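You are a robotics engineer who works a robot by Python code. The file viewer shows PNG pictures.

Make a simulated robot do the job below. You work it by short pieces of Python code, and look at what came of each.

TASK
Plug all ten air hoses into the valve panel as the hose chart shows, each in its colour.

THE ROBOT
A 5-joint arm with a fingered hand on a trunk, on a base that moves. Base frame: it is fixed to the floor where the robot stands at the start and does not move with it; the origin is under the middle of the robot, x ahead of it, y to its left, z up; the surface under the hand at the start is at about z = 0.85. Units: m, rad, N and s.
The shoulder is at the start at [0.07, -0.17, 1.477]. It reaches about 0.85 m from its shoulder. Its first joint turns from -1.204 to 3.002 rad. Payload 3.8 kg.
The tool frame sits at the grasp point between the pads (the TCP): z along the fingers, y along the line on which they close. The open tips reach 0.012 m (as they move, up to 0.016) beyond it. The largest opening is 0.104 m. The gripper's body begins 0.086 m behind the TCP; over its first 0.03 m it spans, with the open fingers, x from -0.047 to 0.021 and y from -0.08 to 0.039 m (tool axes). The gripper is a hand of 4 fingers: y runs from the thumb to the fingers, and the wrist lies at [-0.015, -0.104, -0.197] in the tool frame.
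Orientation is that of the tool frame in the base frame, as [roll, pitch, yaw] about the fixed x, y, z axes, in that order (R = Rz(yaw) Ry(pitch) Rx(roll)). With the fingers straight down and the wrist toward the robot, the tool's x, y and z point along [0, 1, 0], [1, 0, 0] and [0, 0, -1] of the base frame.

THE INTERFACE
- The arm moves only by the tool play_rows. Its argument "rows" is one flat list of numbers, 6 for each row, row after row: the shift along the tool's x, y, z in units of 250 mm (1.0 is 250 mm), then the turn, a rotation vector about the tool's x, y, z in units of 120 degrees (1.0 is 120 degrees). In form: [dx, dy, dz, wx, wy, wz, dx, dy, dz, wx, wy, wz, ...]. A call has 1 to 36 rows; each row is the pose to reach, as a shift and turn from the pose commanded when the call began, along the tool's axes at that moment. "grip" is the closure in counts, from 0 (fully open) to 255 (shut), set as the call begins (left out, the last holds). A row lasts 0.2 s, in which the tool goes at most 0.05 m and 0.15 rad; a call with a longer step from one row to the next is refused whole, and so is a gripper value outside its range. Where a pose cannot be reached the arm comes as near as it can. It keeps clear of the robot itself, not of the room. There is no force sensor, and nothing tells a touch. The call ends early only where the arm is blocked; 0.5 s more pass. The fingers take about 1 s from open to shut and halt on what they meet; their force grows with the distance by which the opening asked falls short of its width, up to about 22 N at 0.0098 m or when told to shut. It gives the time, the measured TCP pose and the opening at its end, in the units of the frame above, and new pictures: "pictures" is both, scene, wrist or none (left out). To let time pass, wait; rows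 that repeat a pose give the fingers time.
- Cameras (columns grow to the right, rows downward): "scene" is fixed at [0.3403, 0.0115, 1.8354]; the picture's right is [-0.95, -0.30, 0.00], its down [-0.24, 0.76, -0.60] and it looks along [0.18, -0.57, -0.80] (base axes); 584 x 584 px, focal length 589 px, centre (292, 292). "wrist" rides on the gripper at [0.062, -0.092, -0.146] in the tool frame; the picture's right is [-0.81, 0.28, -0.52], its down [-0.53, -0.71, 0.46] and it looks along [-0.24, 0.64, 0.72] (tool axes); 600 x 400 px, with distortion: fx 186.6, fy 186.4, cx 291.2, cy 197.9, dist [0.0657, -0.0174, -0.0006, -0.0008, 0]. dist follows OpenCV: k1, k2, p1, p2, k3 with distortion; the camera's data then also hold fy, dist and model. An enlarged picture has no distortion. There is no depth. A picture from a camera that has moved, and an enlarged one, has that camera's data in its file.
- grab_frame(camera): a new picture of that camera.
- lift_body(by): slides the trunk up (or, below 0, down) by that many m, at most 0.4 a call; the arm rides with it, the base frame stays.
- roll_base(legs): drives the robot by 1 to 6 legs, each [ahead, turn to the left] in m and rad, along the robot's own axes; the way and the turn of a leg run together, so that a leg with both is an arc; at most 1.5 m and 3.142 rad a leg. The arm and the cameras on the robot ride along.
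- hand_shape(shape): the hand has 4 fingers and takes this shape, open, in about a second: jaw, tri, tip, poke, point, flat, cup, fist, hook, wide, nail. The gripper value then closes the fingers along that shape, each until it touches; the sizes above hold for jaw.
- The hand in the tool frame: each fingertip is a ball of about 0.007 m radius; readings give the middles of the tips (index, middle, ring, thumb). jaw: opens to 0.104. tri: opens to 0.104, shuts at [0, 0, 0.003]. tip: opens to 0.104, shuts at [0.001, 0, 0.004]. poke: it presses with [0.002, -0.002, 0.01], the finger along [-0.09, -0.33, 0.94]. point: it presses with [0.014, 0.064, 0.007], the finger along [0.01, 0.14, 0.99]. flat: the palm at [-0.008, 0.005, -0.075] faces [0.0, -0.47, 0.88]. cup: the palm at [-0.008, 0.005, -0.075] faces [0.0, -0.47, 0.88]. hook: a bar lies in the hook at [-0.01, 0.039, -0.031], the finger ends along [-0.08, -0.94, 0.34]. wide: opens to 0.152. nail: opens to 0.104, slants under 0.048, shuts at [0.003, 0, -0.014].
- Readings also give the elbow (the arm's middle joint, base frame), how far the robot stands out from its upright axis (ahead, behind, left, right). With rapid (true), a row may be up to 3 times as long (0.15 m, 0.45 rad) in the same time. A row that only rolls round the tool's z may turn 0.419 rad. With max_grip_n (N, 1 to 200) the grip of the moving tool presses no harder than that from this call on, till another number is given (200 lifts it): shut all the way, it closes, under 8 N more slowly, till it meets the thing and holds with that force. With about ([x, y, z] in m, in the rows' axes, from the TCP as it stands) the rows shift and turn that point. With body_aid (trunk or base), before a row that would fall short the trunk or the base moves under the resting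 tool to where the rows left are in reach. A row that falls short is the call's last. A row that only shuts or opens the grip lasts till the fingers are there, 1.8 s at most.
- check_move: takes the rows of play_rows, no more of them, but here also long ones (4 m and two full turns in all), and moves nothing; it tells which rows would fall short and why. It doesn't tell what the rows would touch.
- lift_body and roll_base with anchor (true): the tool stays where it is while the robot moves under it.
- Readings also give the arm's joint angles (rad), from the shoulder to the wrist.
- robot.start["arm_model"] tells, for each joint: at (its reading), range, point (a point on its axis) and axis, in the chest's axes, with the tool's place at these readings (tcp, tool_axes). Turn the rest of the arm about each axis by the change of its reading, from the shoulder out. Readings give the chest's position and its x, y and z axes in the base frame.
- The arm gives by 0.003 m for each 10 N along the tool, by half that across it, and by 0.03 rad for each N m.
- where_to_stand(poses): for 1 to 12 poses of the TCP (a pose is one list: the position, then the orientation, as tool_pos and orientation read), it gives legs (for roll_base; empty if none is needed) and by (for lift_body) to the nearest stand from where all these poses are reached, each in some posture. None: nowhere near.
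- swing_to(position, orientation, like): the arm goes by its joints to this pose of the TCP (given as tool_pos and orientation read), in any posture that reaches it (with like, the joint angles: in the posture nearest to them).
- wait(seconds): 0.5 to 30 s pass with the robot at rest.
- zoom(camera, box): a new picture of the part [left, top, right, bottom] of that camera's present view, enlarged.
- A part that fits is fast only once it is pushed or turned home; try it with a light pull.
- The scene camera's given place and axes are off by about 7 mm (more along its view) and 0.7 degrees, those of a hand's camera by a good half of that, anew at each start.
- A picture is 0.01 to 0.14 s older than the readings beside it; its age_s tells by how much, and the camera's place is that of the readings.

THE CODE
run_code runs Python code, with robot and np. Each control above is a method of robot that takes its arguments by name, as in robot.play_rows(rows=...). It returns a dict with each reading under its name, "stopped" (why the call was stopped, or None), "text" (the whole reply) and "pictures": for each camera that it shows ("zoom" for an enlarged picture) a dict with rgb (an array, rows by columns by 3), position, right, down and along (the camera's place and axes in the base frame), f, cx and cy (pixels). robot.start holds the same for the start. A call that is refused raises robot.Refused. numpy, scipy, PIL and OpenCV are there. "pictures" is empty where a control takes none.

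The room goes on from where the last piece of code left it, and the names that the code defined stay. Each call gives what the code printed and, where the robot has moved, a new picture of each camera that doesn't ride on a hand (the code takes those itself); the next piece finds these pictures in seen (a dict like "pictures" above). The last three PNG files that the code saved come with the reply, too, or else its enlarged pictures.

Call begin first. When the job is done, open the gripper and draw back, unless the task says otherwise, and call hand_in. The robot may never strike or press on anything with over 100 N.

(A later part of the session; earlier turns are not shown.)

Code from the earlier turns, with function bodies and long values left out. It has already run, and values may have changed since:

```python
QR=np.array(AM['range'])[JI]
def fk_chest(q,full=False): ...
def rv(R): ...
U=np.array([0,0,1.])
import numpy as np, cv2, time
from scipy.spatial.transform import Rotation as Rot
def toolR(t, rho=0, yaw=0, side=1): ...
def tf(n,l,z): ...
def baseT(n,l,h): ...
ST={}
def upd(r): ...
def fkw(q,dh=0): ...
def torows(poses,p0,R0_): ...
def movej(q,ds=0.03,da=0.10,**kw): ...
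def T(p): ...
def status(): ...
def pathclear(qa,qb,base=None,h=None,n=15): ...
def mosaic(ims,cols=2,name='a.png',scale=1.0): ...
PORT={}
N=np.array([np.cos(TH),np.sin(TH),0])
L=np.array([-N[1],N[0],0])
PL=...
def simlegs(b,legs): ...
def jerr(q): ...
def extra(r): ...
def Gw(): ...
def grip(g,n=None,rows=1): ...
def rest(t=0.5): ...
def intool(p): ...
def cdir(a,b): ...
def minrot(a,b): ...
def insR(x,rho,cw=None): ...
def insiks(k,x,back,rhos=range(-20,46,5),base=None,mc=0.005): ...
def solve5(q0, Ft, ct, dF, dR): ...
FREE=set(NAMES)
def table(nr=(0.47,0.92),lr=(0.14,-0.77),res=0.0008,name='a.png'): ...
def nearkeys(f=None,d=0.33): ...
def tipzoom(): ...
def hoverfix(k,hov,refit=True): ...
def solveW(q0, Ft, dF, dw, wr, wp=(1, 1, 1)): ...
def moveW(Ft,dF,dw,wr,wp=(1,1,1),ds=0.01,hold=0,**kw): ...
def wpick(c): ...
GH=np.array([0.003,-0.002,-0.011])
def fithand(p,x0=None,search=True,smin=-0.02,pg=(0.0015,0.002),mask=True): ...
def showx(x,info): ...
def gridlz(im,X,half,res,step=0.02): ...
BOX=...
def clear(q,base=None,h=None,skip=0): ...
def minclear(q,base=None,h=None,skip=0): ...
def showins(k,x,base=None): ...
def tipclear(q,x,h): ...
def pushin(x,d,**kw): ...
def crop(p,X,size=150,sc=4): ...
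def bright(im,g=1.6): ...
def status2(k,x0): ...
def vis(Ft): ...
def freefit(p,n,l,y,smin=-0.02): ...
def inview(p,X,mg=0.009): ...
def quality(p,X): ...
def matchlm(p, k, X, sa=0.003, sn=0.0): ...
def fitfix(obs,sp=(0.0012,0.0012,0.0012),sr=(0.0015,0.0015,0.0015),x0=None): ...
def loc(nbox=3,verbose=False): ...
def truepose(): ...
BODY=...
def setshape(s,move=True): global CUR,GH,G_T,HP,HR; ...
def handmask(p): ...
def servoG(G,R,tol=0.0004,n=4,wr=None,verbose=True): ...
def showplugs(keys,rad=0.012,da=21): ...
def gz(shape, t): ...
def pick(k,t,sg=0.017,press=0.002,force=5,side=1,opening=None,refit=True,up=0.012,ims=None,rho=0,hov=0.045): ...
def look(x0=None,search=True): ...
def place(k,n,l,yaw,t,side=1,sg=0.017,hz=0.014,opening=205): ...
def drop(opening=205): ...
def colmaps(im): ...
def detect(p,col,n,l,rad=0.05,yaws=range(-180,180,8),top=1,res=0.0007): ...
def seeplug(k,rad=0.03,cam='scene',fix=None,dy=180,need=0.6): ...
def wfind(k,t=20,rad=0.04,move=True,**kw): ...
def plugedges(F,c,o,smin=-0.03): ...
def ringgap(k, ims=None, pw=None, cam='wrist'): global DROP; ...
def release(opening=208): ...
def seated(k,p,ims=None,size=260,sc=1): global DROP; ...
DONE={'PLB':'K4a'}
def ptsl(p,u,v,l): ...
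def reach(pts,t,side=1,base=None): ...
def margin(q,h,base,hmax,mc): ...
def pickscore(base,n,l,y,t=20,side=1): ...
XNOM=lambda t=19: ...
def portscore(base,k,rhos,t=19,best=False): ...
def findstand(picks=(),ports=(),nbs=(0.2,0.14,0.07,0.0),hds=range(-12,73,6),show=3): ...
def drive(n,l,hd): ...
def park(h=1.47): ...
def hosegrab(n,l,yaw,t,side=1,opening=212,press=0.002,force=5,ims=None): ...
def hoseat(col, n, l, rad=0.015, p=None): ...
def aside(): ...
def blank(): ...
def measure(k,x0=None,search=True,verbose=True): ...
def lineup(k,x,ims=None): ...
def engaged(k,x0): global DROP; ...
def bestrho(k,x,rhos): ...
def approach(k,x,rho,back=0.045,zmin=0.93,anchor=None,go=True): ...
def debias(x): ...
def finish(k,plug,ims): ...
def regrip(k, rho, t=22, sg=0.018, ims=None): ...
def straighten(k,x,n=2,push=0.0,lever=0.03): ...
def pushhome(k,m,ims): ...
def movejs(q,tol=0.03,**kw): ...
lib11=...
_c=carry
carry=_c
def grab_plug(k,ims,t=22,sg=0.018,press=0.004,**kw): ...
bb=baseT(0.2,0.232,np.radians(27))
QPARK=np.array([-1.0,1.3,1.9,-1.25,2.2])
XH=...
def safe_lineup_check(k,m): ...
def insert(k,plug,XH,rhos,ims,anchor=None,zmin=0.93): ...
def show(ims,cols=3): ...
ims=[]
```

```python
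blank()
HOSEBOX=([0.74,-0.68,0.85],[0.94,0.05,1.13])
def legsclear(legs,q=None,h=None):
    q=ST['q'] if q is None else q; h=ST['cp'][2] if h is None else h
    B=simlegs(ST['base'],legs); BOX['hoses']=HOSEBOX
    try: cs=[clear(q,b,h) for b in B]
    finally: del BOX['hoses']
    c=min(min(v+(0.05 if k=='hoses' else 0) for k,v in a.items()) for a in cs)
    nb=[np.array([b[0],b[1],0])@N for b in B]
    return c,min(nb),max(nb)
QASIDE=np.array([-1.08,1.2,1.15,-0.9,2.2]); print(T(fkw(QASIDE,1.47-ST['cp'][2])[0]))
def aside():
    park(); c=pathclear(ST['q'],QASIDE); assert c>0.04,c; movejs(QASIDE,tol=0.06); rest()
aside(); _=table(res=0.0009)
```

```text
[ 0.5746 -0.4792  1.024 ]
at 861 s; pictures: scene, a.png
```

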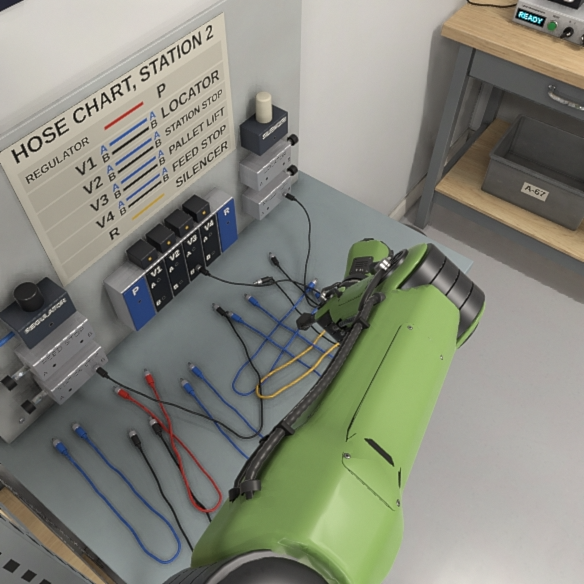

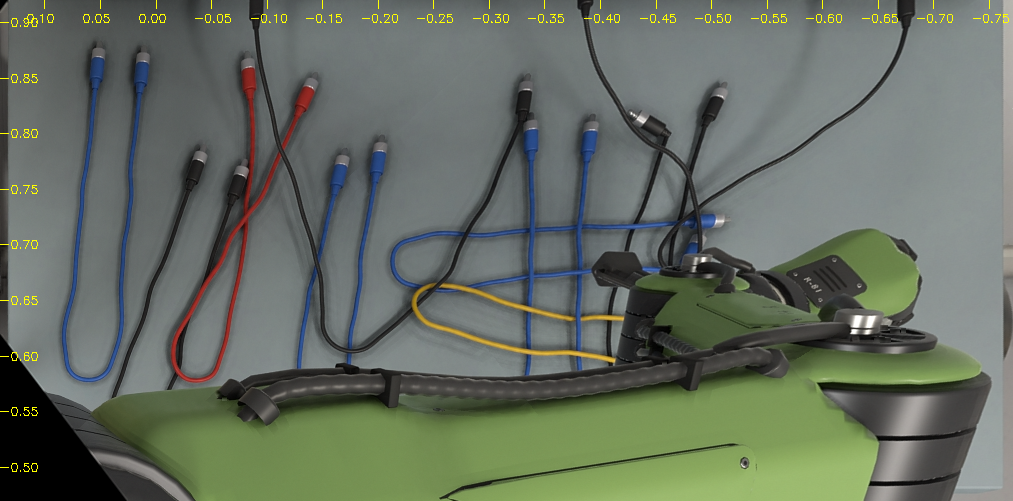

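```python
blank(); hp=hoseat('K',0.755,-0.297); print(hp)
cur,st=findstand([(hp[0],hp[1],-15,20),(0.73,-0.25,-15,20),(0.80,-0.28,-10,22)],[('V2B',(-10,-5,0,5))])
if cur<0.3: drive(*st[1:])
ims=[]; park(); hosegrab(hp[0],hp[1],-15,20,opening=215,ims=ims)
carry(tf(0.73,-0.25,Gw()[2]-0.002),toolR(np.radians(20),0,np.radians(-15))); drop(212)
aside(); _=table(lr=(0.0,-0.6),nr=(0.55,0.92),res=0.0009)
```

```text
(np.float64(0.7524735191637802), np.float64(-0.3033984916640793), -21.546867130316922)
current -1.00 of 39 [(1.0, 0.2, 0.25, 12), (0.88, 0.14, 0.17, 24), (0.92, 0.2, 0.17, 18)]
legs [[0.0, -0.46], [-0.049, 0.0], [0.0, 0.349], [0.038, 0.0], [0.0, -0.14]] 0.08595846070005739
tcp(T) [ 0.5154 -0.2796  1.0017] q [-0.993  1.293  1.892 -1.244  2.185] h 1.469 base(T) [0.1984 0.2513] hd 11.0 w 0.0192
hose width 0.0001
at 899 s; pictures: scene, a.png
```

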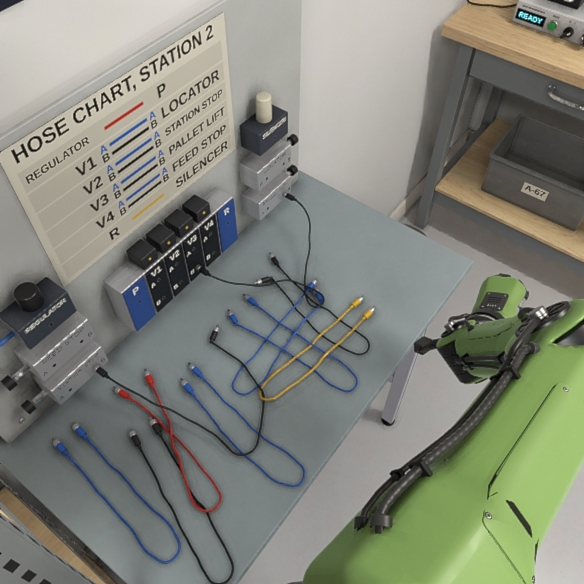

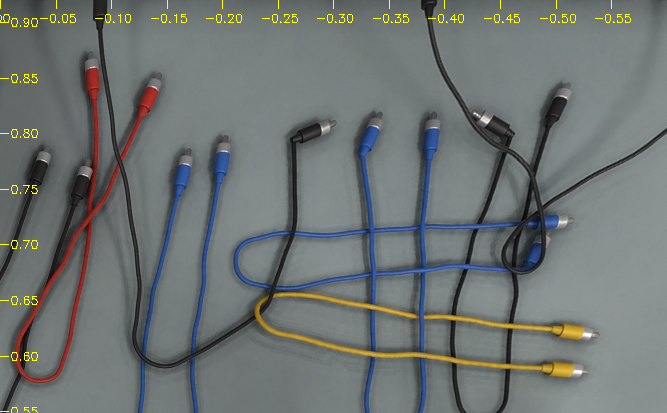

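```python
blank(); hp=hoseat('K',0.765,-0.265); print(hp)
ims=[]; park(); hosegrab(hp[0],hp[1],-8,20,opening=215,ims=ims)
carry(Gw()-0.034*N-0.014*L-0.001*U,toolR(np.radians(20),0,np.radians(-8))); drop(212)
aside(); PL['K2b']=(0.785,-0.28,0); _=table(lr=(0.0,-0.6),nr=(0.55,0.92),res=0.0009); seeplug('K2b',0.03)
print(pickscore(ST['base'],*PL['K2b'],22),portscore(ST['base'],'V2B',(-10,-5,0,5),best=True))
```

```text
(np.float64(0.7649761840223774), np.float64(-0.26374361177928407), 1.0859633792132362)
hose width 0.0001
K2b scene (0.7761,-0.2870,-28.8) det 2.00 rms 0.12 used 0.96
0.5547531689304812 (1.0, 0)
at 936 s; pictures: scene, a.png
```

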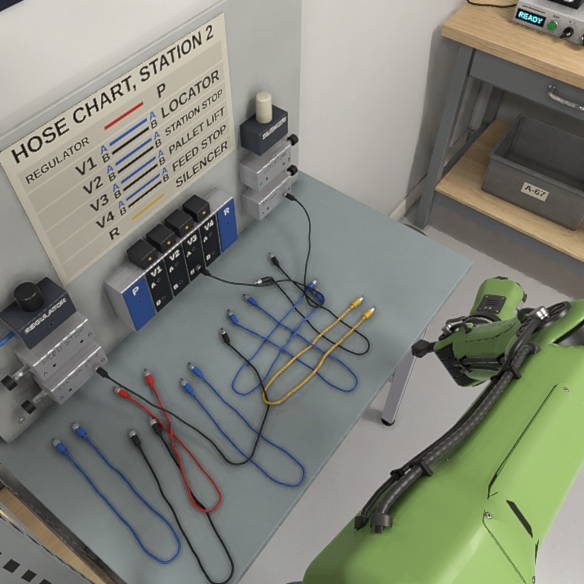

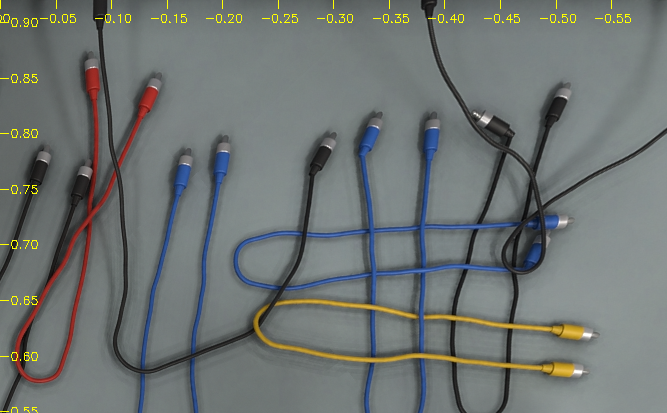

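```python
blank(); ims=[]
try:
    park(); XH=grab_plug('K2b',ims,opening=204); ims=ims[1:]
    insert('V2B','K2b',XH,(0,-5,5,-10),ims,anchor='STB')
finally: show(ims)
aside(); _=table(res=0.0009,name='b.png')
```

```text
pick K2b [ 0.43  0.82  1.26 -1.73  2.02] 1.183 ('table', 0.007) ('isl', 0.044)
  refit [-0.2  0. ] -0.0 rms 0.12 used 0.86
  err [  0.8   0.1 -20.5] [ 0.2 -0.1 -0.2] loc 7
  down [ 0.3 -0.3 -3.3] [[0.0034, 0.0187, -0.0133], [0.0019, -0.0176, -0.0159]]
  width 0.0082 0.0033
  F [23.2 -0.8 -2.9] pitch 20.8 side 0.3 grip at -21.8 off y 1.1 out 0.4 rms 0.13 used 0.65 sd [0.2 0.5 0.8 1.  0.7]
  F [28.2 -9.2 -2.4] pitch 19.8 side -17.2 grip at -27.6 off y 1.0 out -0.4 rms 0.17 used 0.65 sd [0.2 0.5 0.7 1.5 0.9]
Traceback (most recent call last):
  File "code99", line 4, in <module>
    insert('V2B','K2b',XH,(0,-5,5,-10),ims,anchor='STB')
    ~~~~~~^^^^^^^^^^^^^^^^^^^^^^^^^^^^^^^^^^^^^^^^^^^^^^
  File "code95", line 6, in insert
    rho=bestrho(k,XH,rhos); approach(k,XH,rho,zmin=zmin,anchor=None if anchor is None else PORT[anchor]-0.04*N)
ValueError: max() iterable argument is empty
at 956 s; pictures: scene, a.png
```

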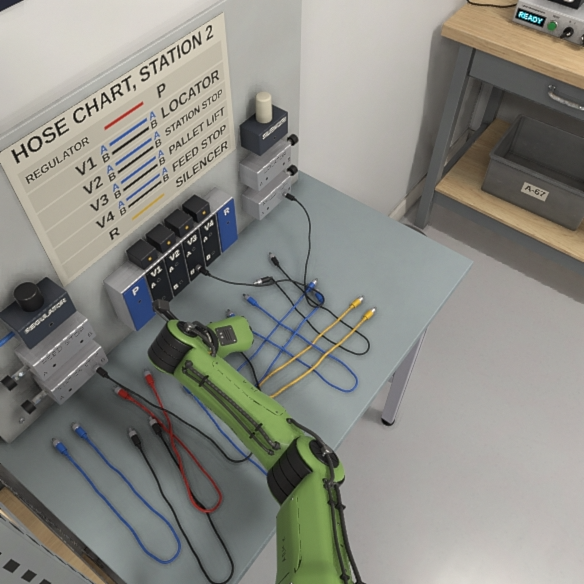

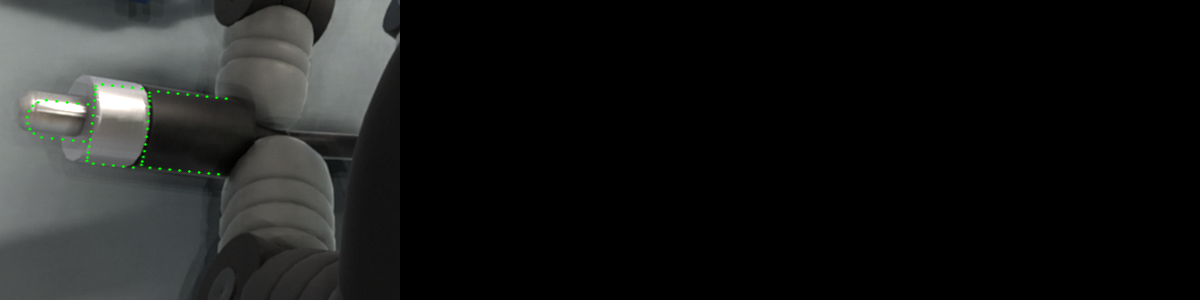

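```python
blank()
def grab_plug(k,ims,t=22,sg=0.016,press=0.004,tries=3,**kw):
    for i in range(tries):
        ok=pick(k,t,sg=sg,press=press,up=0.008,ims=ims if i==0 else None,**kw); good=False
        if ok:
            p=intool(tipzoom()); x,info=fithand(p,ST['x0'],True,CUR['smin']); showx(x,info); at=(GH-x[:3])@cdir(*x[3:])
            if info['used'][0]>0.6 and -0.0195<at<-0.0135 and ST['w']>0.0052:
                grip(255,10); rest(); grip(255,200); rest(1); x,im=look(x); ims.append(im); c=cdir(*x[3:]); d=GH-x[:3]; at=d@c; out=(at*c-d)@np.cross(c,[0,1,0])
                good=-0.02<at and out<0.0003 and ST['w']>0.004 and abs(x[4])<0.14
        if good: return x
        print('  poor grip, again'); ims.append(tipzoom()['rgb'][:300,50:450]); drop(205); wfind(k,t,0.03)
    raise Exception('no good grip')
drop(205); ims=[]
try:
    PL['K2b']=(0.785,-0.287,-15); wfind('K2b',22,0.03)
    XH=grab_plug('K2b',ims,opening=204)
    insert('V2B','K2b',XH,(0,-5,5,-10),ims,anchor='STB')
finally: show(ims)
aside(); _=table(res=0.0009,name='b.png')
```

```text
K2b wrist (0.7874,-0.2949,-17.6) det 1.79 rms 0.13 used 0.88
pick K2b [ 0.37  0.78  1.1  -1.4   1.94] 1.255 ('table', 0.007) ('isl', 0.049)
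  refit [-0.  0.] -0.6 rms 0.09 used 0.95
  err [  1.   -1.  -19.8] [ 0.1  0.3 -0.8] loc 9
  err [  0.4   0.6 -20.1] [-0.   0.2 -0.3] loc 9
  down [ 0.8  0.  -3.7] [[0.0034, 0.0173, -0.0128], [0.0029, -0.0179, -0.0153]]
  width 0.008 0.0075
  F [19.3 -2.5 -6.6] pitch 23.0 side -1.8 grip at -16.8 off y 0.0 out -2.3 rms 0.07 used 0.81 sd [0.2 0.4 0.6 0.7 0.5]
  F [19.3 -3.3 -6.4] pitch 21.1 side -3.7 grip at -16.9 off y -0.2 out -1.6 rms 0.09 used 0.86 sd [0.2 0.4 0.6 0.8 0.6]
approach V2B rho 5: h 1.333 via 1.333 b 0.1 clear 0.053/0.019 n 0.80..0.85 z 0.93..0.94 span 0.25
 tip [-36.5  -3.8  -1.3] yaw -0.9 pit 1.4 | t 20.0 s -2.7 at -17.2 y 1.1 out 0.5 rms 0.08 u 0.82 w 4.2 | loc 28
 tip [-14.6  -2.2   1.2] yaw -3.2 pit 1.9 | t 17.7 s 0.4 at -18.1 y 1.1 out 0.4 rms 0.10 u 0.84 w 4.2 | loc 16
 tip [-9.3 -0.3 -0. ] yaw -0.7 pit 0.3 | t 17.7 s 0.5 at -18.1 y 1.1 out 0.4 rms 0.11 u 0.86 w 4.2 | loc 18
 tip [-3.4  0.3  0.4] yaw -0.5 pit 0.4 | t 17.7 s 0.7 at -18.1 y 1.1 out 0.5 rms 0.11 u 0.86 w 4.2 | loc 9
 clearance when home ('isl', 0.018)
 F [-6.3 -0.5 -0.6] yaw 0.7 pit -0.0 G [-23.7   0.3   0.1] | t 18.0 at -17.4 out 0.6 rms 0.08 u 0.82 w 4.1 | loc 7
 F [-3.5 -0.6 -0.8] yaw 1.7 pit -0.5 G [-19.4  -0.   -0.1] | t 18.6 at -15.9 out 0.5 rms 0.09 u 0.80 w 4.7 | loc 2
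 F [-0.  -0.6 -1. ] yaw 1.2 pit -0.9 G [-15.4   0.   -0.2] | t 19.0 at -15.4 out 0.4 rms 0.10 u 0.79 w 4.7 | loc 0
   (np.float64(-0.0), 31.5, array([ 2.4, -0. ]))
Traceback (most recent call last):
  File "code100", line 17, in <module>
    insert('V2B','K2b',XH,(0,-5,5,-10),ims,anchor='STB')
    ~~~~~~^^^^^^^^^^^^^^^^^^^^^^^^^^^^^^^^^^^^^^^^^^^^^^
  File "code95", line 8, in insert
    ok=pushhome(k,m,ims); assert ok,'not home'
  File "code91", line 16, in pushhome
    pushin(x,0.002*N+lat); cmd+=0.002; ST['cmd']=cmd
    ~~~~~~^^^^^^^^^^^^^^^
  File "code47", line 3, in pushin
    ct=cdir(*x[3:]); move5(x[:3]+0.009*ct,ct,d,ds=0.002,**kw); rest()
                     ~~~~~^^^^^^^^^^^^^^^^^^^^^^^^^^^^^^^^^^^
AssertionError: solve5 failed
at 992 s; pictures: scene, a.png
```

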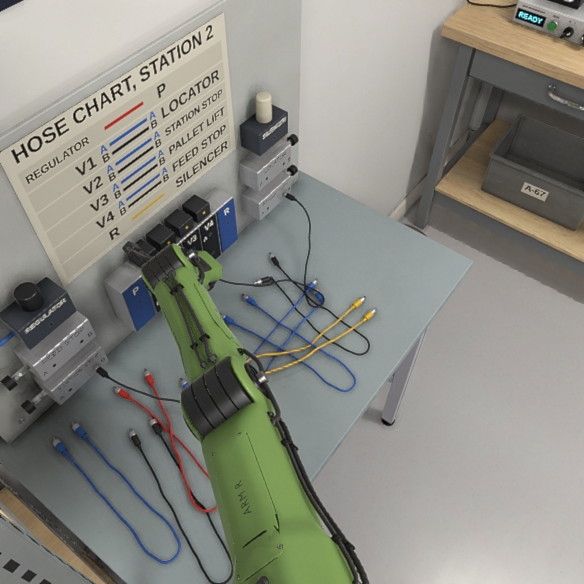

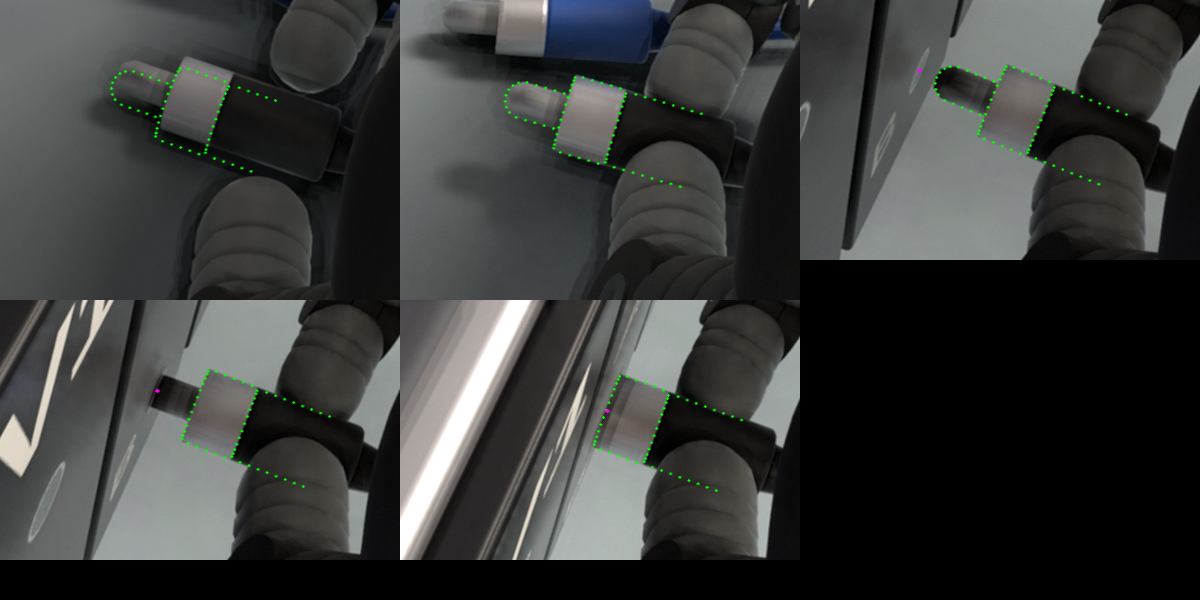

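```python
blank(); print(ST['q'])
def move5(Ft,ct,dF,dw=np.zeros(3),ds=0.01,hold=0,**kw):
    c=ST['R']@ct; a=np.cross(c,U); a/=np.linalg.norm(a); b=np.cross(a,c)
    return moveW(Ft,dF,dw,np.stack([0.06*a,0.06*b,0.004*c]),ds=ds,hold=hold,**kw)
_mw=moveW
def moveW(Ft,dF,dw,wr,wp=(1,1,1),ds=0.01,hold=0,**kw):
    k=int(max(np.linalg.norm(dF)/ds,np.linalg.norm(dw)/0.05))+1; q=ST['q']; q0=q; P=[]
    for s in np.linspace(0,1,k+1)[1:]:
        qn,ep,er=solveW(q0,Ft,np.array(dF)*s,np.array(dw)*s,wr,wp); assert np.abs(qn-q).max()<0.3,'jump'; q=qn; P.append(fkw(q))
    assert (q>QR[:,0]).all() and (q<QR[:,1]).all(),'limit'
    if np.linalg.norm(ep[:2])>0.0005 or np.linalg.norm(wr@er)>0.0012: print('moveW left',(T(ep)*1000).round(1),np.degrees(T(er)).round(1))
    r=upd(robot.play_rows(rows=torows(P+P[-1:]*hold,*fkw(q0)),**kw)); ex=extra(r)
    if ex: print(ex)
    return r
ims=[]; x=ST['xi']
pushin(x,0.002*N+0.001*L); print(ringgap('V2B'))
pushin(x,-0.012*N-0.0005*U); print(ringgap('V2B',ims)); pushin(x,0.002*N)
finish('V2B','K2b',ims); show(ims)
aside(); _=table(res=0.0009,name='b.png')
```

```text
[ 0.89   0.71   0.382 -0.97   1.388]
(np.float64(-0.63), 30.1, array([ 1.7, -0.2]))
Traceback (most recent call last):
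  File "code101", line 17, in <module>
    pushin(x,-0.012*N-0.0005*U); print(ringgap('V2B',ims)); pushin(x,0.002*N)
    ~~~~~~^^^^^^^^^^^^^^^^^^^^^
  File "code47", line 3, in pushin
    ct=cdir(*x[3:]); move5(x[:3]+0.009*ct,ct,d,ds=0.002,**kw); rest()
                     ~~~~~^^^^^^^^^^^^^^^^^^^^^^^^^^^^^^^^^^^
  File "code101", line 4, in move5
    return moveW(Ft,dF,dw,np.stack([0.06*a,0.06*b,0.004*c]),ds=ds,hold=hold,**kw)
  File "code101", line 10, in moveW
    assert (q>QR[:,0]).all() and (q<QR[:,1]).all(),'limit'
           ^^^^^^^^^^^^^^^^^^^^^^^^^^^^^^^^^^^^^^^
AssertionError: limit
at 994 s; pictures: scene, a.png
```

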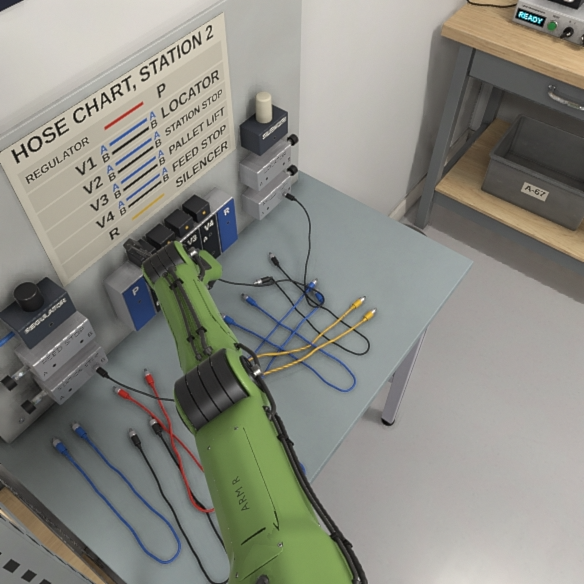

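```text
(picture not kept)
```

```python
blank(); print(ST['q'],ST['cp'][2])
def solveW(q0,Ft,dF,dw,wr,wp=(1,1,1)):
    p,R=fkw(q0); F1=p+R@Ft+dF; R1=Rot.from_rotvec(dw).as_matrix()@R; q=np.array(q0,float); cR=ST['cR']; wp=np.array(wp,float); qs=q.copy()
    if q[2]<0.4: qs=q+(0.4-q[2])*np.array([-0.45,0,1,-0.55,0.3]); q=qs.copy()
    for it in range(40):
        pc,Rc,pts,axs=fk_chest(q,True)
        e=np.r_[wp*(F1-ST['cp']-cR@(pc+Rc@Ft)),wr@rv(R1@(cR@Rc).T)]
        J=np.vstack([wp[:,None]*(cR@np.cross(axs,pc+Rc@Ft-pts).T),wr@cR@axs.T])
        lam=0.002**2
        d=np.linalg.solve(J.T@J+lam*np.eye(5),J.T@e-lam*(q-qs)); d*=min(1,0.1/max(np.abs(d).max(),1e-9)); q=q+d; q[2]=max(q[2],0.25)
        if np.abs(d).max()<1e-7: break
    p2,R2=fkw(q); return q,F1-p2-R2@Ft,rv(R1@R2.T)
ct=cdir(*x[3:])
for d in (0.003,0.006,0.012): print(solveW(ST['q'],x[:3]+0.009*ct,-d*N,np.zeros(3),np.stack([0.06*L,0.06*U,0.004*N])))
ims=[]
pushin(x,-0.004*N); print(ST['q'],ringgap('V2B'))
pushin(x,-0.007*N-0.0005*U); print(ST['q'],ringgap('V2B',ims)); pushin(x,0.001*N)
finish('V2B','K2b',ims); show(ims)
aside(); _=table(res=0.0009,name='b.png')
```

```text
[ 0.946  0.71   0.295 -0.932  1.363] 1.3324
(array([ 0.8367,  0.7106,  0.4679, -1.0074,  1.411 ]), array([-0.,  0.,  0.]), array([ 0.041 , -0.0161,  0.0004]))
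(array([ 0.7888,  0.7134,  0.5407, -1.0379,  1.432 ]), array([-0.,  0.,  0.]), array([ 0.0592, -0.023 ,  0.0005]))
(array([ 0.7186,  0.7198,  0.6438, -1.0797,  1.4632]), array([-0.,  0.,  0.]), array([ 0.086 , -0.0331,  0.0006]))
[ 0.824  0.712  0.496 -1.018  1.417] (np.float64(-0.39), 29.3, array([ 1.2, -0.3]))
[ 0.738  0.717  0.63  -1.07   1.457] (np.float64(-0.11), 29.8, array([-3. ,  0.2]))
V2B seated: gap 0.19 off [ 0.4 -0.1] ang [-3.9  0.8] rms 0.08 used 0.87 loc 20
at 1013 s; pictures: scene, a.png, b.png
```

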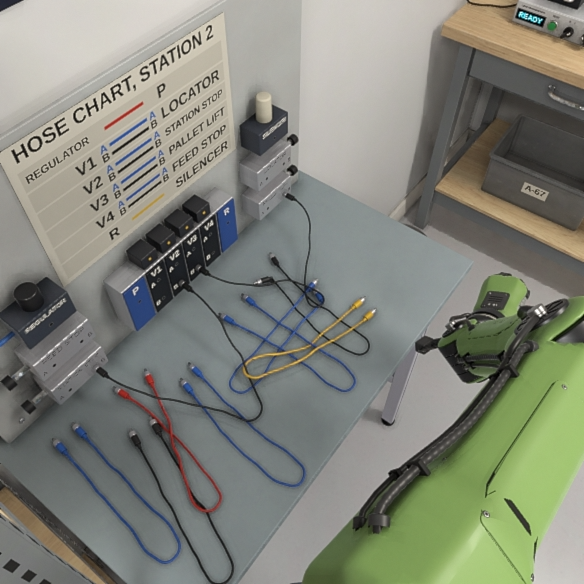

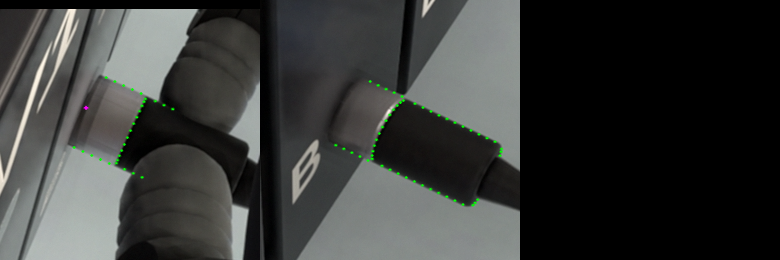

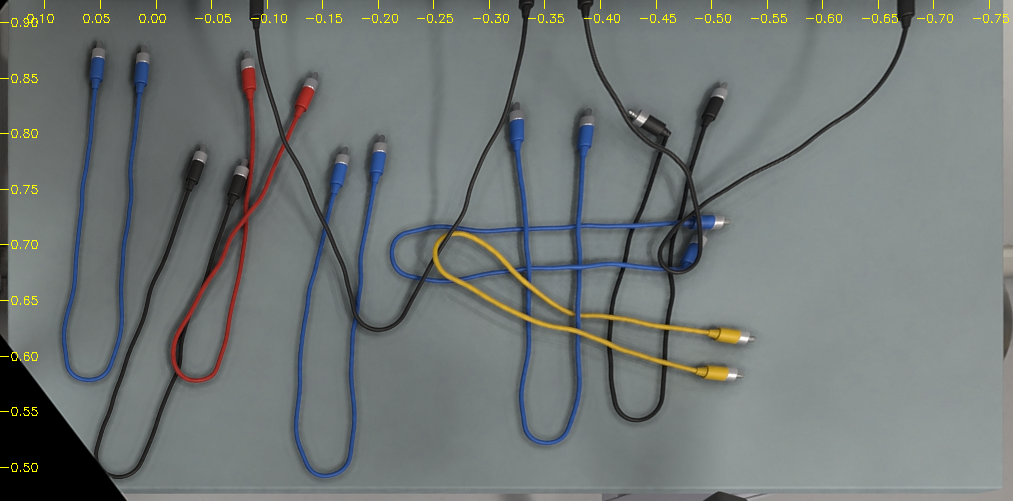

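```python
blank()
import inspect
print(DONE, FREE)
status()
table()
```

```text
{'PLB': 'K4a', 'V3B': 'K4b', 'STB': 'K2a', 'V2B': 'K2b'} {'V4A', 'V1B', 'V3A', 'P', 'LOB', 'R', 'REG', 'FDB', 'PLA', 'SIL', 'V2A', 'V1A', 'FDA', 'STA', 'LOA', 'V4B'}
tcp(T) [ 0.3585 -0.5401  1.0262] q [-1.094  1.21   1.145 -0.89   2.218] h 1.470 base(T) [0.1985 0.2504] hd 11.1 w 0.0192
at 1013 s; pictures: a.png
```

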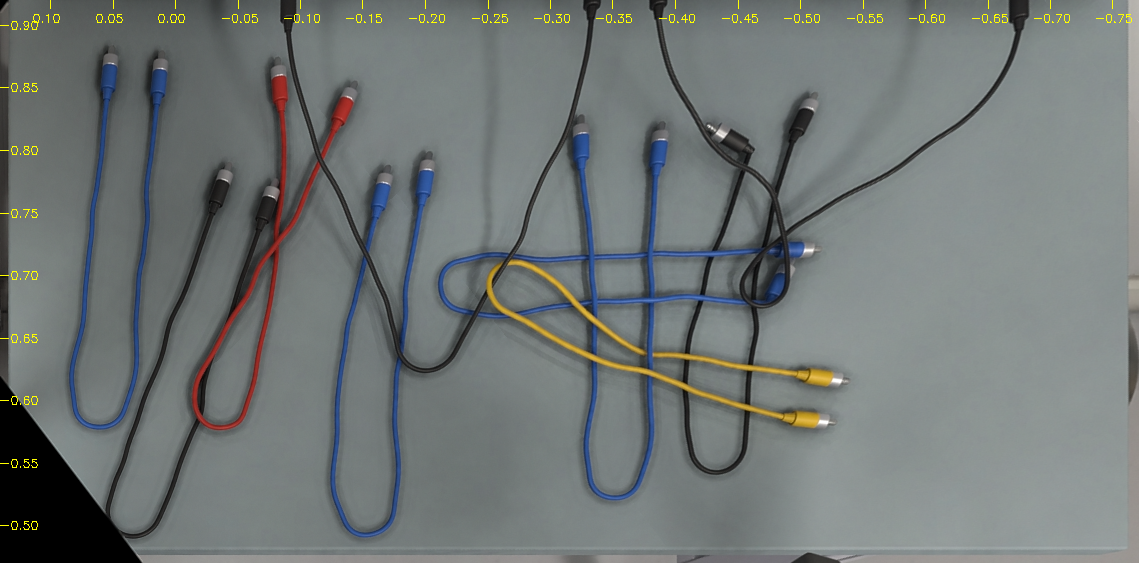

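```python
blank()
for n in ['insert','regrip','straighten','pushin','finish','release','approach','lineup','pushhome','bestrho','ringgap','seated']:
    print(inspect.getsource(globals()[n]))
```

```text
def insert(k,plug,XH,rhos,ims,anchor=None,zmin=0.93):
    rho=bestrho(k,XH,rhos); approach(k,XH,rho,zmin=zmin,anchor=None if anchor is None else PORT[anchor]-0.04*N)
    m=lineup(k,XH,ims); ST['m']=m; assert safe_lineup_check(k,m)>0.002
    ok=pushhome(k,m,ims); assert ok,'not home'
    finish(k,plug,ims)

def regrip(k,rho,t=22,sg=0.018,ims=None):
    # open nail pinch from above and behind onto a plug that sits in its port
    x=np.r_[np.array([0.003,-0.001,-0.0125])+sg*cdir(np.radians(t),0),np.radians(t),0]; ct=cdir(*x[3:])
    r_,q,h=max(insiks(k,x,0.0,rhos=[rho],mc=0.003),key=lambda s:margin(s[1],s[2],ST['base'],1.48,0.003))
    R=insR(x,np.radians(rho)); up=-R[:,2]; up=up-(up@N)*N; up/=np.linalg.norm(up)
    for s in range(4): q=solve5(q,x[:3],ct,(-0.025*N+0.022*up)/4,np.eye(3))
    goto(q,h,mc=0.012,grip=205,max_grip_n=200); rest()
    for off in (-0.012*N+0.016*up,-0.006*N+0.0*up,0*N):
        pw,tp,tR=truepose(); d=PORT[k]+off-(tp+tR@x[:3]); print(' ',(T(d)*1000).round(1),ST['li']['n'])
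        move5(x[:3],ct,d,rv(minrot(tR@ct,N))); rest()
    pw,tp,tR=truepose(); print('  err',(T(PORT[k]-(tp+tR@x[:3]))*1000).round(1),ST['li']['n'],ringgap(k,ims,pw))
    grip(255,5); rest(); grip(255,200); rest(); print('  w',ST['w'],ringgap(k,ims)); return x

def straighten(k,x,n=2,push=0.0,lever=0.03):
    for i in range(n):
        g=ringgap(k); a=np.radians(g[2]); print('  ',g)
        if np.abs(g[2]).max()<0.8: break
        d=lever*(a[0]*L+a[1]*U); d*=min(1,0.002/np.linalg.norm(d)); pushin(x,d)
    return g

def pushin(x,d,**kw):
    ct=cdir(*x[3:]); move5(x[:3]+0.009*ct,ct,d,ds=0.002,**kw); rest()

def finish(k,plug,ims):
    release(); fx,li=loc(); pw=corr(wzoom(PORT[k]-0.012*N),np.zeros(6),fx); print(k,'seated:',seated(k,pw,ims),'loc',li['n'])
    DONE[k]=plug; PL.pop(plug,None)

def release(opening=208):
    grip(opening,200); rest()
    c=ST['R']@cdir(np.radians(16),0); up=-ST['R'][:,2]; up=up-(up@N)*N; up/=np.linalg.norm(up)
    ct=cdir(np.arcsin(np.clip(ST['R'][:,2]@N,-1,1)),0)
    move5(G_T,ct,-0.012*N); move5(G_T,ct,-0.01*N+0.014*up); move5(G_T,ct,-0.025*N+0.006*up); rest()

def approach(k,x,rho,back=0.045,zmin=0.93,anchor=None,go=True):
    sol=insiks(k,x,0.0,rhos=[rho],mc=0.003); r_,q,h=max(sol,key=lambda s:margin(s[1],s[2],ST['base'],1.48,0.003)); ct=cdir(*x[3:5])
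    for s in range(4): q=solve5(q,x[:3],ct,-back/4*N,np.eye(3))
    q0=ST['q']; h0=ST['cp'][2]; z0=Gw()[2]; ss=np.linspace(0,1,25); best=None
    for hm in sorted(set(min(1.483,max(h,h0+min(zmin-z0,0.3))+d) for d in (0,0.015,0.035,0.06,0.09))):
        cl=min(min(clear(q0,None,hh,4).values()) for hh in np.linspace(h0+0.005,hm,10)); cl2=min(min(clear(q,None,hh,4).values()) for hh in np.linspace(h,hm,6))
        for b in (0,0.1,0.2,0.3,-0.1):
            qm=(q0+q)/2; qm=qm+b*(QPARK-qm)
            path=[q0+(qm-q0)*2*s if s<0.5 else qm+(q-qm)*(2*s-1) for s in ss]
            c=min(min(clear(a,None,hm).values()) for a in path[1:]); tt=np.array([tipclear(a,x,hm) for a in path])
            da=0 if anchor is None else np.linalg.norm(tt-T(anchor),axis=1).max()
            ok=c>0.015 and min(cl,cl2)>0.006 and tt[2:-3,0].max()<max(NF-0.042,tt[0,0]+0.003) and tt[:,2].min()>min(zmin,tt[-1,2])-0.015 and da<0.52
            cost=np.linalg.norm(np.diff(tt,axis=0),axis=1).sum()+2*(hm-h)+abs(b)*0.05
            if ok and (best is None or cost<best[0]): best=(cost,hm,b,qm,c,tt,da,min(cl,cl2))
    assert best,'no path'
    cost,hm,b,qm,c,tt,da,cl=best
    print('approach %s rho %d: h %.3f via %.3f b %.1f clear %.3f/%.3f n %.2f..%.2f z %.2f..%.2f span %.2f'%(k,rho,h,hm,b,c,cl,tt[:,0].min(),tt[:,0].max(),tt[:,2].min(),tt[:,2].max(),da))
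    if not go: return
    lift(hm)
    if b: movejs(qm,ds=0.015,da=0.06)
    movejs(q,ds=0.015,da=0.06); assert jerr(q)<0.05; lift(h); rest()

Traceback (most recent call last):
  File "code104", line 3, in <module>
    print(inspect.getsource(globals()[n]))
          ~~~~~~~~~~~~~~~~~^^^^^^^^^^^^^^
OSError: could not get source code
at 1013 s; pictures: a.png
```

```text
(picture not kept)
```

```python
blank()
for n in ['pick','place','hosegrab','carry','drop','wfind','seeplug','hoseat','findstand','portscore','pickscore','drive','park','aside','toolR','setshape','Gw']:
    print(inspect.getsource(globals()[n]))
```

```text
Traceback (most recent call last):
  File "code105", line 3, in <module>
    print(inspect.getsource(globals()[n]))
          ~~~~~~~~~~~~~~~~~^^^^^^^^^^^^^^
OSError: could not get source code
at 1013 s; pictures: a.png
```

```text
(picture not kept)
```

```python
blank()
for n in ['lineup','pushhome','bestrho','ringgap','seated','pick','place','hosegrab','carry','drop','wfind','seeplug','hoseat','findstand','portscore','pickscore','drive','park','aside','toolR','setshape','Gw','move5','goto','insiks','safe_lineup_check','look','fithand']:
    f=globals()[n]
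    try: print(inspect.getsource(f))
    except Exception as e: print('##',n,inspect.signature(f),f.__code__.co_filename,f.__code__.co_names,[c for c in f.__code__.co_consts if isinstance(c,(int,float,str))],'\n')
```

```text
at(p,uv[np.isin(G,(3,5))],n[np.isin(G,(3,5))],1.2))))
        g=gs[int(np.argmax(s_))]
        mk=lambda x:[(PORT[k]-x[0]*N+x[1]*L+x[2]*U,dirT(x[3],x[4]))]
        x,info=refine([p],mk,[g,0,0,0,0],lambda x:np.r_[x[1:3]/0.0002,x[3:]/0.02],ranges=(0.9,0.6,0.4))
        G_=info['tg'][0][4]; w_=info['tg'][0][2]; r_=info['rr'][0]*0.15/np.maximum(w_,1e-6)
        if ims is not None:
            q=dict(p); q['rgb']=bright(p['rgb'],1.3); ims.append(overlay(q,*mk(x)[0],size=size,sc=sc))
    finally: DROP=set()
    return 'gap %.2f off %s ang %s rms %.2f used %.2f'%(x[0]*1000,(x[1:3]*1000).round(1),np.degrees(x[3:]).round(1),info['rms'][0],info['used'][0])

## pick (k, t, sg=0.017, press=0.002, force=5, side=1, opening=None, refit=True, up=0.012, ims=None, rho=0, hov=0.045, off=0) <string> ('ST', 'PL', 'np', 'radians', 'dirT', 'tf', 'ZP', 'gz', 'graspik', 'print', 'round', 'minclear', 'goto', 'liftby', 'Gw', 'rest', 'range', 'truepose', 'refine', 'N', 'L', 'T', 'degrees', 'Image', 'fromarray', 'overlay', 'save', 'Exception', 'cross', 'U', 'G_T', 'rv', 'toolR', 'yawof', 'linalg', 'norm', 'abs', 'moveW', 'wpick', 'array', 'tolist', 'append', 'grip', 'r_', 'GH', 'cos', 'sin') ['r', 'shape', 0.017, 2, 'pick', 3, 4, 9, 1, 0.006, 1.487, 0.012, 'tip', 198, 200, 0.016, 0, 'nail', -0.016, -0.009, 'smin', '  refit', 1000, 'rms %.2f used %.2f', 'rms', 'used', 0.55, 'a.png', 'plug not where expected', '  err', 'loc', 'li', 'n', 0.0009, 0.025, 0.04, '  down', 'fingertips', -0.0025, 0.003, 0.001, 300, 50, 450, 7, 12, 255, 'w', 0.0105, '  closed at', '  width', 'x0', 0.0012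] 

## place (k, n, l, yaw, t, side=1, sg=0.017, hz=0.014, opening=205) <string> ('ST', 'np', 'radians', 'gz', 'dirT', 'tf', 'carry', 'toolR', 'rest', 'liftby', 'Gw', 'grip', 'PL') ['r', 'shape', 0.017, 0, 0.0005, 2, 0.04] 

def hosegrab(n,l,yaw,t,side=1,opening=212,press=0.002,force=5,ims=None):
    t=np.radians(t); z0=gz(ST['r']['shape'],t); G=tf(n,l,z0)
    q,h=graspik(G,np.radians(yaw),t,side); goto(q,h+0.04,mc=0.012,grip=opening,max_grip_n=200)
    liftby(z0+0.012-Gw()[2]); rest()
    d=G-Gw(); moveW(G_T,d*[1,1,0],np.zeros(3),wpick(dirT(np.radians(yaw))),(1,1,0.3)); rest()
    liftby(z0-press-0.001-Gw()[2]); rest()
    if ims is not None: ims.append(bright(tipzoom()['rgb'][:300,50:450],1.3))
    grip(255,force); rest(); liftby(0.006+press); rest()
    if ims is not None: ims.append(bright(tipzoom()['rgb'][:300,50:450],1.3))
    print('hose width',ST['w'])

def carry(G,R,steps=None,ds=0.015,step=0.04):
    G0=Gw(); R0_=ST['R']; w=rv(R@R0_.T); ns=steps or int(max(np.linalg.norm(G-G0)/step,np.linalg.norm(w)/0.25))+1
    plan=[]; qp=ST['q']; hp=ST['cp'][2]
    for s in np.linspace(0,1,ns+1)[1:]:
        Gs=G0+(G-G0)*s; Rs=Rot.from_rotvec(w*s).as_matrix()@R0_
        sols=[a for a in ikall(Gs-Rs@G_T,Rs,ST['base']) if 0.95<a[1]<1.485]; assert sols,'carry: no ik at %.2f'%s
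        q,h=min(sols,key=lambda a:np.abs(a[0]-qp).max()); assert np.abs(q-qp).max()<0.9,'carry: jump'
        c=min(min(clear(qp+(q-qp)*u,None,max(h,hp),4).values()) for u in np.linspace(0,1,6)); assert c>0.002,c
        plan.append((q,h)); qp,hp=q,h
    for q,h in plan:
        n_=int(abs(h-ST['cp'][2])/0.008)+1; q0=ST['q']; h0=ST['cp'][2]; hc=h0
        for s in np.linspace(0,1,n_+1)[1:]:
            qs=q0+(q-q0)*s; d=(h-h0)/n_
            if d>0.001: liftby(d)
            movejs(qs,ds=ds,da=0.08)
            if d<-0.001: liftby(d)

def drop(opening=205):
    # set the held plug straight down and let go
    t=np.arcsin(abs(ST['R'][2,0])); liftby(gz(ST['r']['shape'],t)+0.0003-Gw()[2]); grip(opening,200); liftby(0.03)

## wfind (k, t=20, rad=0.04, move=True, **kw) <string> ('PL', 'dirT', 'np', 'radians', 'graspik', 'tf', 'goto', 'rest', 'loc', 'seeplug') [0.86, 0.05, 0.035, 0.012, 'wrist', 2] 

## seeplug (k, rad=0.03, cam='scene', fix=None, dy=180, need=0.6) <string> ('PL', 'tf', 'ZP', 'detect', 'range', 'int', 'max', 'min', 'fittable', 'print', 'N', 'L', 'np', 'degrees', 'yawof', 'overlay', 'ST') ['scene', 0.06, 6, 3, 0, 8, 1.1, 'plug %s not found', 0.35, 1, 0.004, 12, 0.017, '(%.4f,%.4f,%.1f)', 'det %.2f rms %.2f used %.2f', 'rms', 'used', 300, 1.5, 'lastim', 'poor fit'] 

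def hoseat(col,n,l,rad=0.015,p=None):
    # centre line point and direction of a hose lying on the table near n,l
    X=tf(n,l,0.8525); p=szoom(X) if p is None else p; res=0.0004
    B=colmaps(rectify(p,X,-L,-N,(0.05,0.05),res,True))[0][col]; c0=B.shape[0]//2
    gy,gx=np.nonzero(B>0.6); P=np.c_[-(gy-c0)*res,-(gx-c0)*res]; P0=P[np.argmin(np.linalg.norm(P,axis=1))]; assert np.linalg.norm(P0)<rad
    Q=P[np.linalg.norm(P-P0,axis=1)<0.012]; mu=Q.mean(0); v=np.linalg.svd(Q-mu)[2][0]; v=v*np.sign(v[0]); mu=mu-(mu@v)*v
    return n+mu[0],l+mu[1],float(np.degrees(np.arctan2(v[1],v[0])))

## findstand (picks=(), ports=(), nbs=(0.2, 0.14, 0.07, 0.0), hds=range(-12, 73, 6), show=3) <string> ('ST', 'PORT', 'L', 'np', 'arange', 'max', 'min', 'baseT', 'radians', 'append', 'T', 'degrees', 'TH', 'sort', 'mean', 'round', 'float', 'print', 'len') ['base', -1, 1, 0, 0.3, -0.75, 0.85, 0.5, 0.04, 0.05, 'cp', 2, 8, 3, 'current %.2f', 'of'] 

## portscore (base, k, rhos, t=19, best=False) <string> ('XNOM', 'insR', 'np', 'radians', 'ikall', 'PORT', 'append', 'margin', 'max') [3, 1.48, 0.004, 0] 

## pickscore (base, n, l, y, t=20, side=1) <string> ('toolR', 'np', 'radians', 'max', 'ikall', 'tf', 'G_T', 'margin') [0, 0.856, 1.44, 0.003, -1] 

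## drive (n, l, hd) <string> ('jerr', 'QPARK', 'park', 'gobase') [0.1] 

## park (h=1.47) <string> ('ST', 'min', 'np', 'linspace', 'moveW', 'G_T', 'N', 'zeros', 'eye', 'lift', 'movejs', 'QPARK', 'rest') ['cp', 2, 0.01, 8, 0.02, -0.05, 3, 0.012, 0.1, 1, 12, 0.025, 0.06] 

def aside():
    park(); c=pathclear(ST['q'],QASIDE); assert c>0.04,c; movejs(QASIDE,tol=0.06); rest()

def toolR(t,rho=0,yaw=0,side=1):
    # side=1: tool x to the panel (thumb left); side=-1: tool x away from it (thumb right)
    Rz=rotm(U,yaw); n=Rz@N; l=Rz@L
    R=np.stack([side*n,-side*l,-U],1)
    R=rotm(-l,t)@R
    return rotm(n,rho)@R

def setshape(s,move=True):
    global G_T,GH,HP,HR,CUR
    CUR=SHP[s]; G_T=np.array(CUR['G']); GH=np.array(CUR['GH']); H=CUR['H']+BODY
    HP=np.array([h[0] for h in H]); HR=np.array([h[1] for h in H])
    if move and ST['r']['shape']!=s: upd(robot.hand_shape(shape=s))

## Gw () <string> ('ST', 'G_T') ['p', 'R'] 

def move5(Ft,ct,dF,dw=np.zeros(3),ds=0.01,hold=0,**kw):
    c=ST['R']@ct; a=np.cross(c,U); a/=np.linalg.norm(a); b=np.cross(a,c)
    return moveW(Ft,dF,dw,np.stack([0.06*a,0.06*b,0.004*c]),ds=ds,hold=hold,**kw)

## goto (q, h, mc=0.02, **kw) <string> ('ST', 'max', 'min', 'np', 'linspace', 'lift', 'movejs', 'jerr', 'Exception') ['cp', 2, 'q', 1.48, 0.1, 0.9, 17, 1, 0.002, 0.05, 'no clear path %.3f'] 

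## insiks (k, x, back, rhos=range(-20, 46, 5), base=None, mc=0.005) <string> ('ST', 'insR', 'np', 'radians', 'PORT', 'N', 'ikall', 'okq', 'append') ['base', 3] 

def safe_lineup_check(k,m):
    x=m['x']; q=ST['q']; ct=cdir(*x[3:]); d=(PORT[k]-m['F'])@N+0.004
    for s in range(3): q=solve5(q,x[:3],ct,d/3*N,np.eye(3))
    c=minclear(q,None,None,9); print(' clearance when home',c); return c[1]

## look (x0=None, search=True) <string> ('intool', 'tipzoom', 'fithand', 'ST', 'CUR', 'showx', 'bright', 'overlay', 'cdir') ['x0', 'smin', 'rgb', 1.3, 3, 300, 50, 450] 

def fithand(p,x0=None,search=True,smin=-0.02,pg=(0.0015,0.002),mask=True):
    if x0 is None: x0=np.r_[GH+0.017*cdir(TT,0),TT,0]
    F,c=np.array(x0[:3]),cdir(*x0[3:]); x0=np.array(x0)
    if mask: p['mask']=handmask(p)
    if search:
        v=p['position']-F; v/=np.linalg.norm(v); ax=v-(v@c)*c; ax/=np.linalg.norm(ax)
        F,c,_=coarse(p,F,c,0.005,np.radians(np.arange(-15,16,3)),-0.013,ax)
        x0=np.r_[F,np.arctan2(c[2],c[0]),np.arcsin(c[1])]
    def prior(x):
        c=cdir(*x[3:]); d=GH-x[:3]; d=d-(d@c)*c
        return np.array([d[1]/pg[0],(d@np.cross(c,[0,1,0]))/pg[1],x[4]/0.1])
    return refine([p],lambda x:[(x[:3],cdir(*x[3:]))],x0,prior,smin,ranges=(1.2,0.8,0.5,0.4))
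at 1013 s; pictures: a.png
```

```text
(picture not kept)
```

```python
blank()
import time; t0=time.time()
print(PL)
print('V2B',findstand(ports=[('V2B',(-10,-5,0,5))]))
for k in ('B1a','B1b','K1a'):
    n,l,y=PL[k][:3]
    print(k,findstand(picks=[(n,l,y,22)],ports=[('STA',(-10,-5,0,5,10))]))
print(time.time()-t0)
```

```text
{'B1a': (np.float64(0.8548475778665987), np.float64(0.054090166916351344), np.float64(-6.6450000025536475)), 'B1b': (np.float64(0.8507745739779579), np.float64(0.014277469852163644), np.float64(-6.673354343245004)), 'K1a': (np.float64(0.7631956360825217), np.float64(-0.03363096873044301), np.float64(-20.387192016437307)), 'K1b': (np.float64(0.7499355495703849), np.float64(-0.07151296478374408), np.float64(-18.108740636154927)), 'R1a': (np.float64(0.8455361358095476), np.float64(-0.08285053791660113), np.float64(4.948587918560618)), 'R1b': (np.float64(0.8283735965572836), np.float64(-0.1324628862364831), np.float64(-22.89319483474391)), 'B2a': (np.float64(0.7576243346274912), np.float64(-0.1632256956180089), np.float64(-10.60346629377203)), 'B2b': (np.float64(0.7709164061653482), np.float64(-0.19807796067136757), np.float64(-8.982687458031226)), 'B3a': (np.float64(0.7906609234045631), np.float64(-0.335339218159409), np.float64(1.4109452488990954)), 'B3b': (np.float64(0.7878404521650655), np.float64(-0.37951146770169747), np.float64(-0.761003634419948)), 'K3a': (np.float64(0.8051035675260741), np.float64(-0.4451478127929665), np.float64(58.73499628210414)), 'K3b': (np.float64(0.8201530188941921), np.float64(-0.49856537298147674), np.float64(-25.543030100457322)), 'B4a': (np.float64(0.7278388329616919), np.float64(-0.4846583341519804), np.float64(-83.98014795887428)), 'B4b': (np.float64(0.6857710824076925), np.float64(-0.4861988007241295), np.float64(-85.45069827548986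)), 'Y1a': (np.float64(0.6184110083186105), np.float64(-0.5098697168460055), np.float64(-93.97597587160973)), 'Y1b': (np.float64(0.5840261164678648), np.float64(-0.49373705360446263), np.float64(-98.81605507469307))}
current 1.00 of 193 [(1.0, 0.2, 0.247, 12), (0.99, 0.2, 0.207, 12), (1.0, 0.2, 0.247, 18)]
V2B (1, (1.0, 0.2, 0.247, 12))
current -1.00 of 0 []
B1a (-1, None)
current -1.00 of 0 []
B1b (-1, None)
current -1.00 of 50 [(0.76, 0.14, 0.322, 30), (0.84, 0.07, 0.202, 42), (0.77, 0.14, 0.242, 36)]
K1a (-1, (0.76, 0.14, 0.322, 30))
6.747933626174927
at 1013 s; pictures: a.png
```

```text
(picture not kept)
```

```python
blank()
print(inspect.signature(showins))
t=22; sg=0.018
x=np.r_[np.array([0.003,-0.001,-0.0125])+sg*cdir(np.radians(t),0),np.radians(t),0]
for rho,q,h in insiks('V2B',x,0.0,rhos=[-15,-10,-5,0,5,10],mc=0.001):
    print(rho,q.round(2),round(h,3),round(margin(q,h,ST['base'],1.48,0.003),2),minclear(q,None,h,9))
print(XNOM, x)
```

```text
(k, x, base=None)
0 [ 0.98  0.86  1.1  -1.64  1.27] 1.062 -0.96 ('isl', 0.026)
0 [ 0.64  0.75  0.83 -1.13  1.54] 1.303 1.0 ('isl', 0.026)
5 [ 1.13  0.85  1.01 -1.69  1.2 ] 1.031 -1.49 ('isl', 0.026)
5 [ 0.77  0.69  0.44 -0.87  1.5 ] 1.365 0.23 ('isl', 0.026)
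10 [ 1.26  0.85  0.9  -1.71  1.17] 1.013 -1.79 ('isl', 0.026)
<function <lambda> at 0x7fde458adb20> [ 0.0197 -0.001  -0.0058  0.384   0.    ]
at 1013 s; pictures: a.png
```

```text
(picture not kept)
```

```python
blank(); ims=[]
print([j['range'] for j in robot.start['arm_model']['joints']] if 'joints' in robot.start['arm_model'] else robot.start['arm_model'])
park()
x=regrip('V2B',0,ims=ims); ST['xi']=x
status(); ims.append(bright(tipzoom()['rgb'][:300,50:450],1.3)); show(ims)
```

```text
{'at': [-0.92485, 2.056, 0.0, 1.40883, 0.0, 0.16214, 2.056], 'range': [[-1.15192, 2.96706], [-0.40143, 2.56563], [0.0, 0.0], [0.03491, 2.51327], [0.0, 0.0], [-2.00713, 2.00713], [-3.00197, 3.00197]], 'point': [[0.0699, -0.1, 0.0001], [0.0699, -0.1691, 0.0001], [0.1079, -0.2592, 0.0287], [0.2142, -0.4695, 0.0719], [0.2815, -0.5083, 0.0165], [0.4077, -0.5359, -0.1266], [0.4408, -0.5359, -0.1705]], 'axis': [[0.0, -1.0, 0.0003], [-0.602, 0.0002, 0.7985], [0.0, 0.0, 0.0], [0.7063, 0.4665, 0.5324], [0.0, 0.0, 0.0], [0.7063, 0.4665, 0.5324], [0.602, -0.0001, -0.7985]], 'slides': [False, False, False, False, False, False, False], 'tcp': [0.5121, -0.5209, -0.3239], 'tool_axes': [[-0.0001, 1.0, -0.0002], [1.0, 0.0001, 0.0002], [0.0002, -0.0002, -1.0]]}
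  [13.8 -1.2 -3. ] 16
  [  5.8   0.4 -16.6] 11
  [ 7.  -0.4  0.1] 13
  err [-0.1 -0.2 -1.1] 7 (np.float64(0.04), 19.5, array([-3.4,  1.7]))
  w 0.0045 (np.float64(0.13), 29.8, array([-0.4,  2.8]))
tcp(T) [ 0.87   -0.2945  0.9304] q [ 0.632  0.745  0.833 -1.129  1.541] h 1.305 base(T) [0.2002 0.2507] hd 11.1 w 0.0045
at 1031 s; pictures: scene, a.png
```

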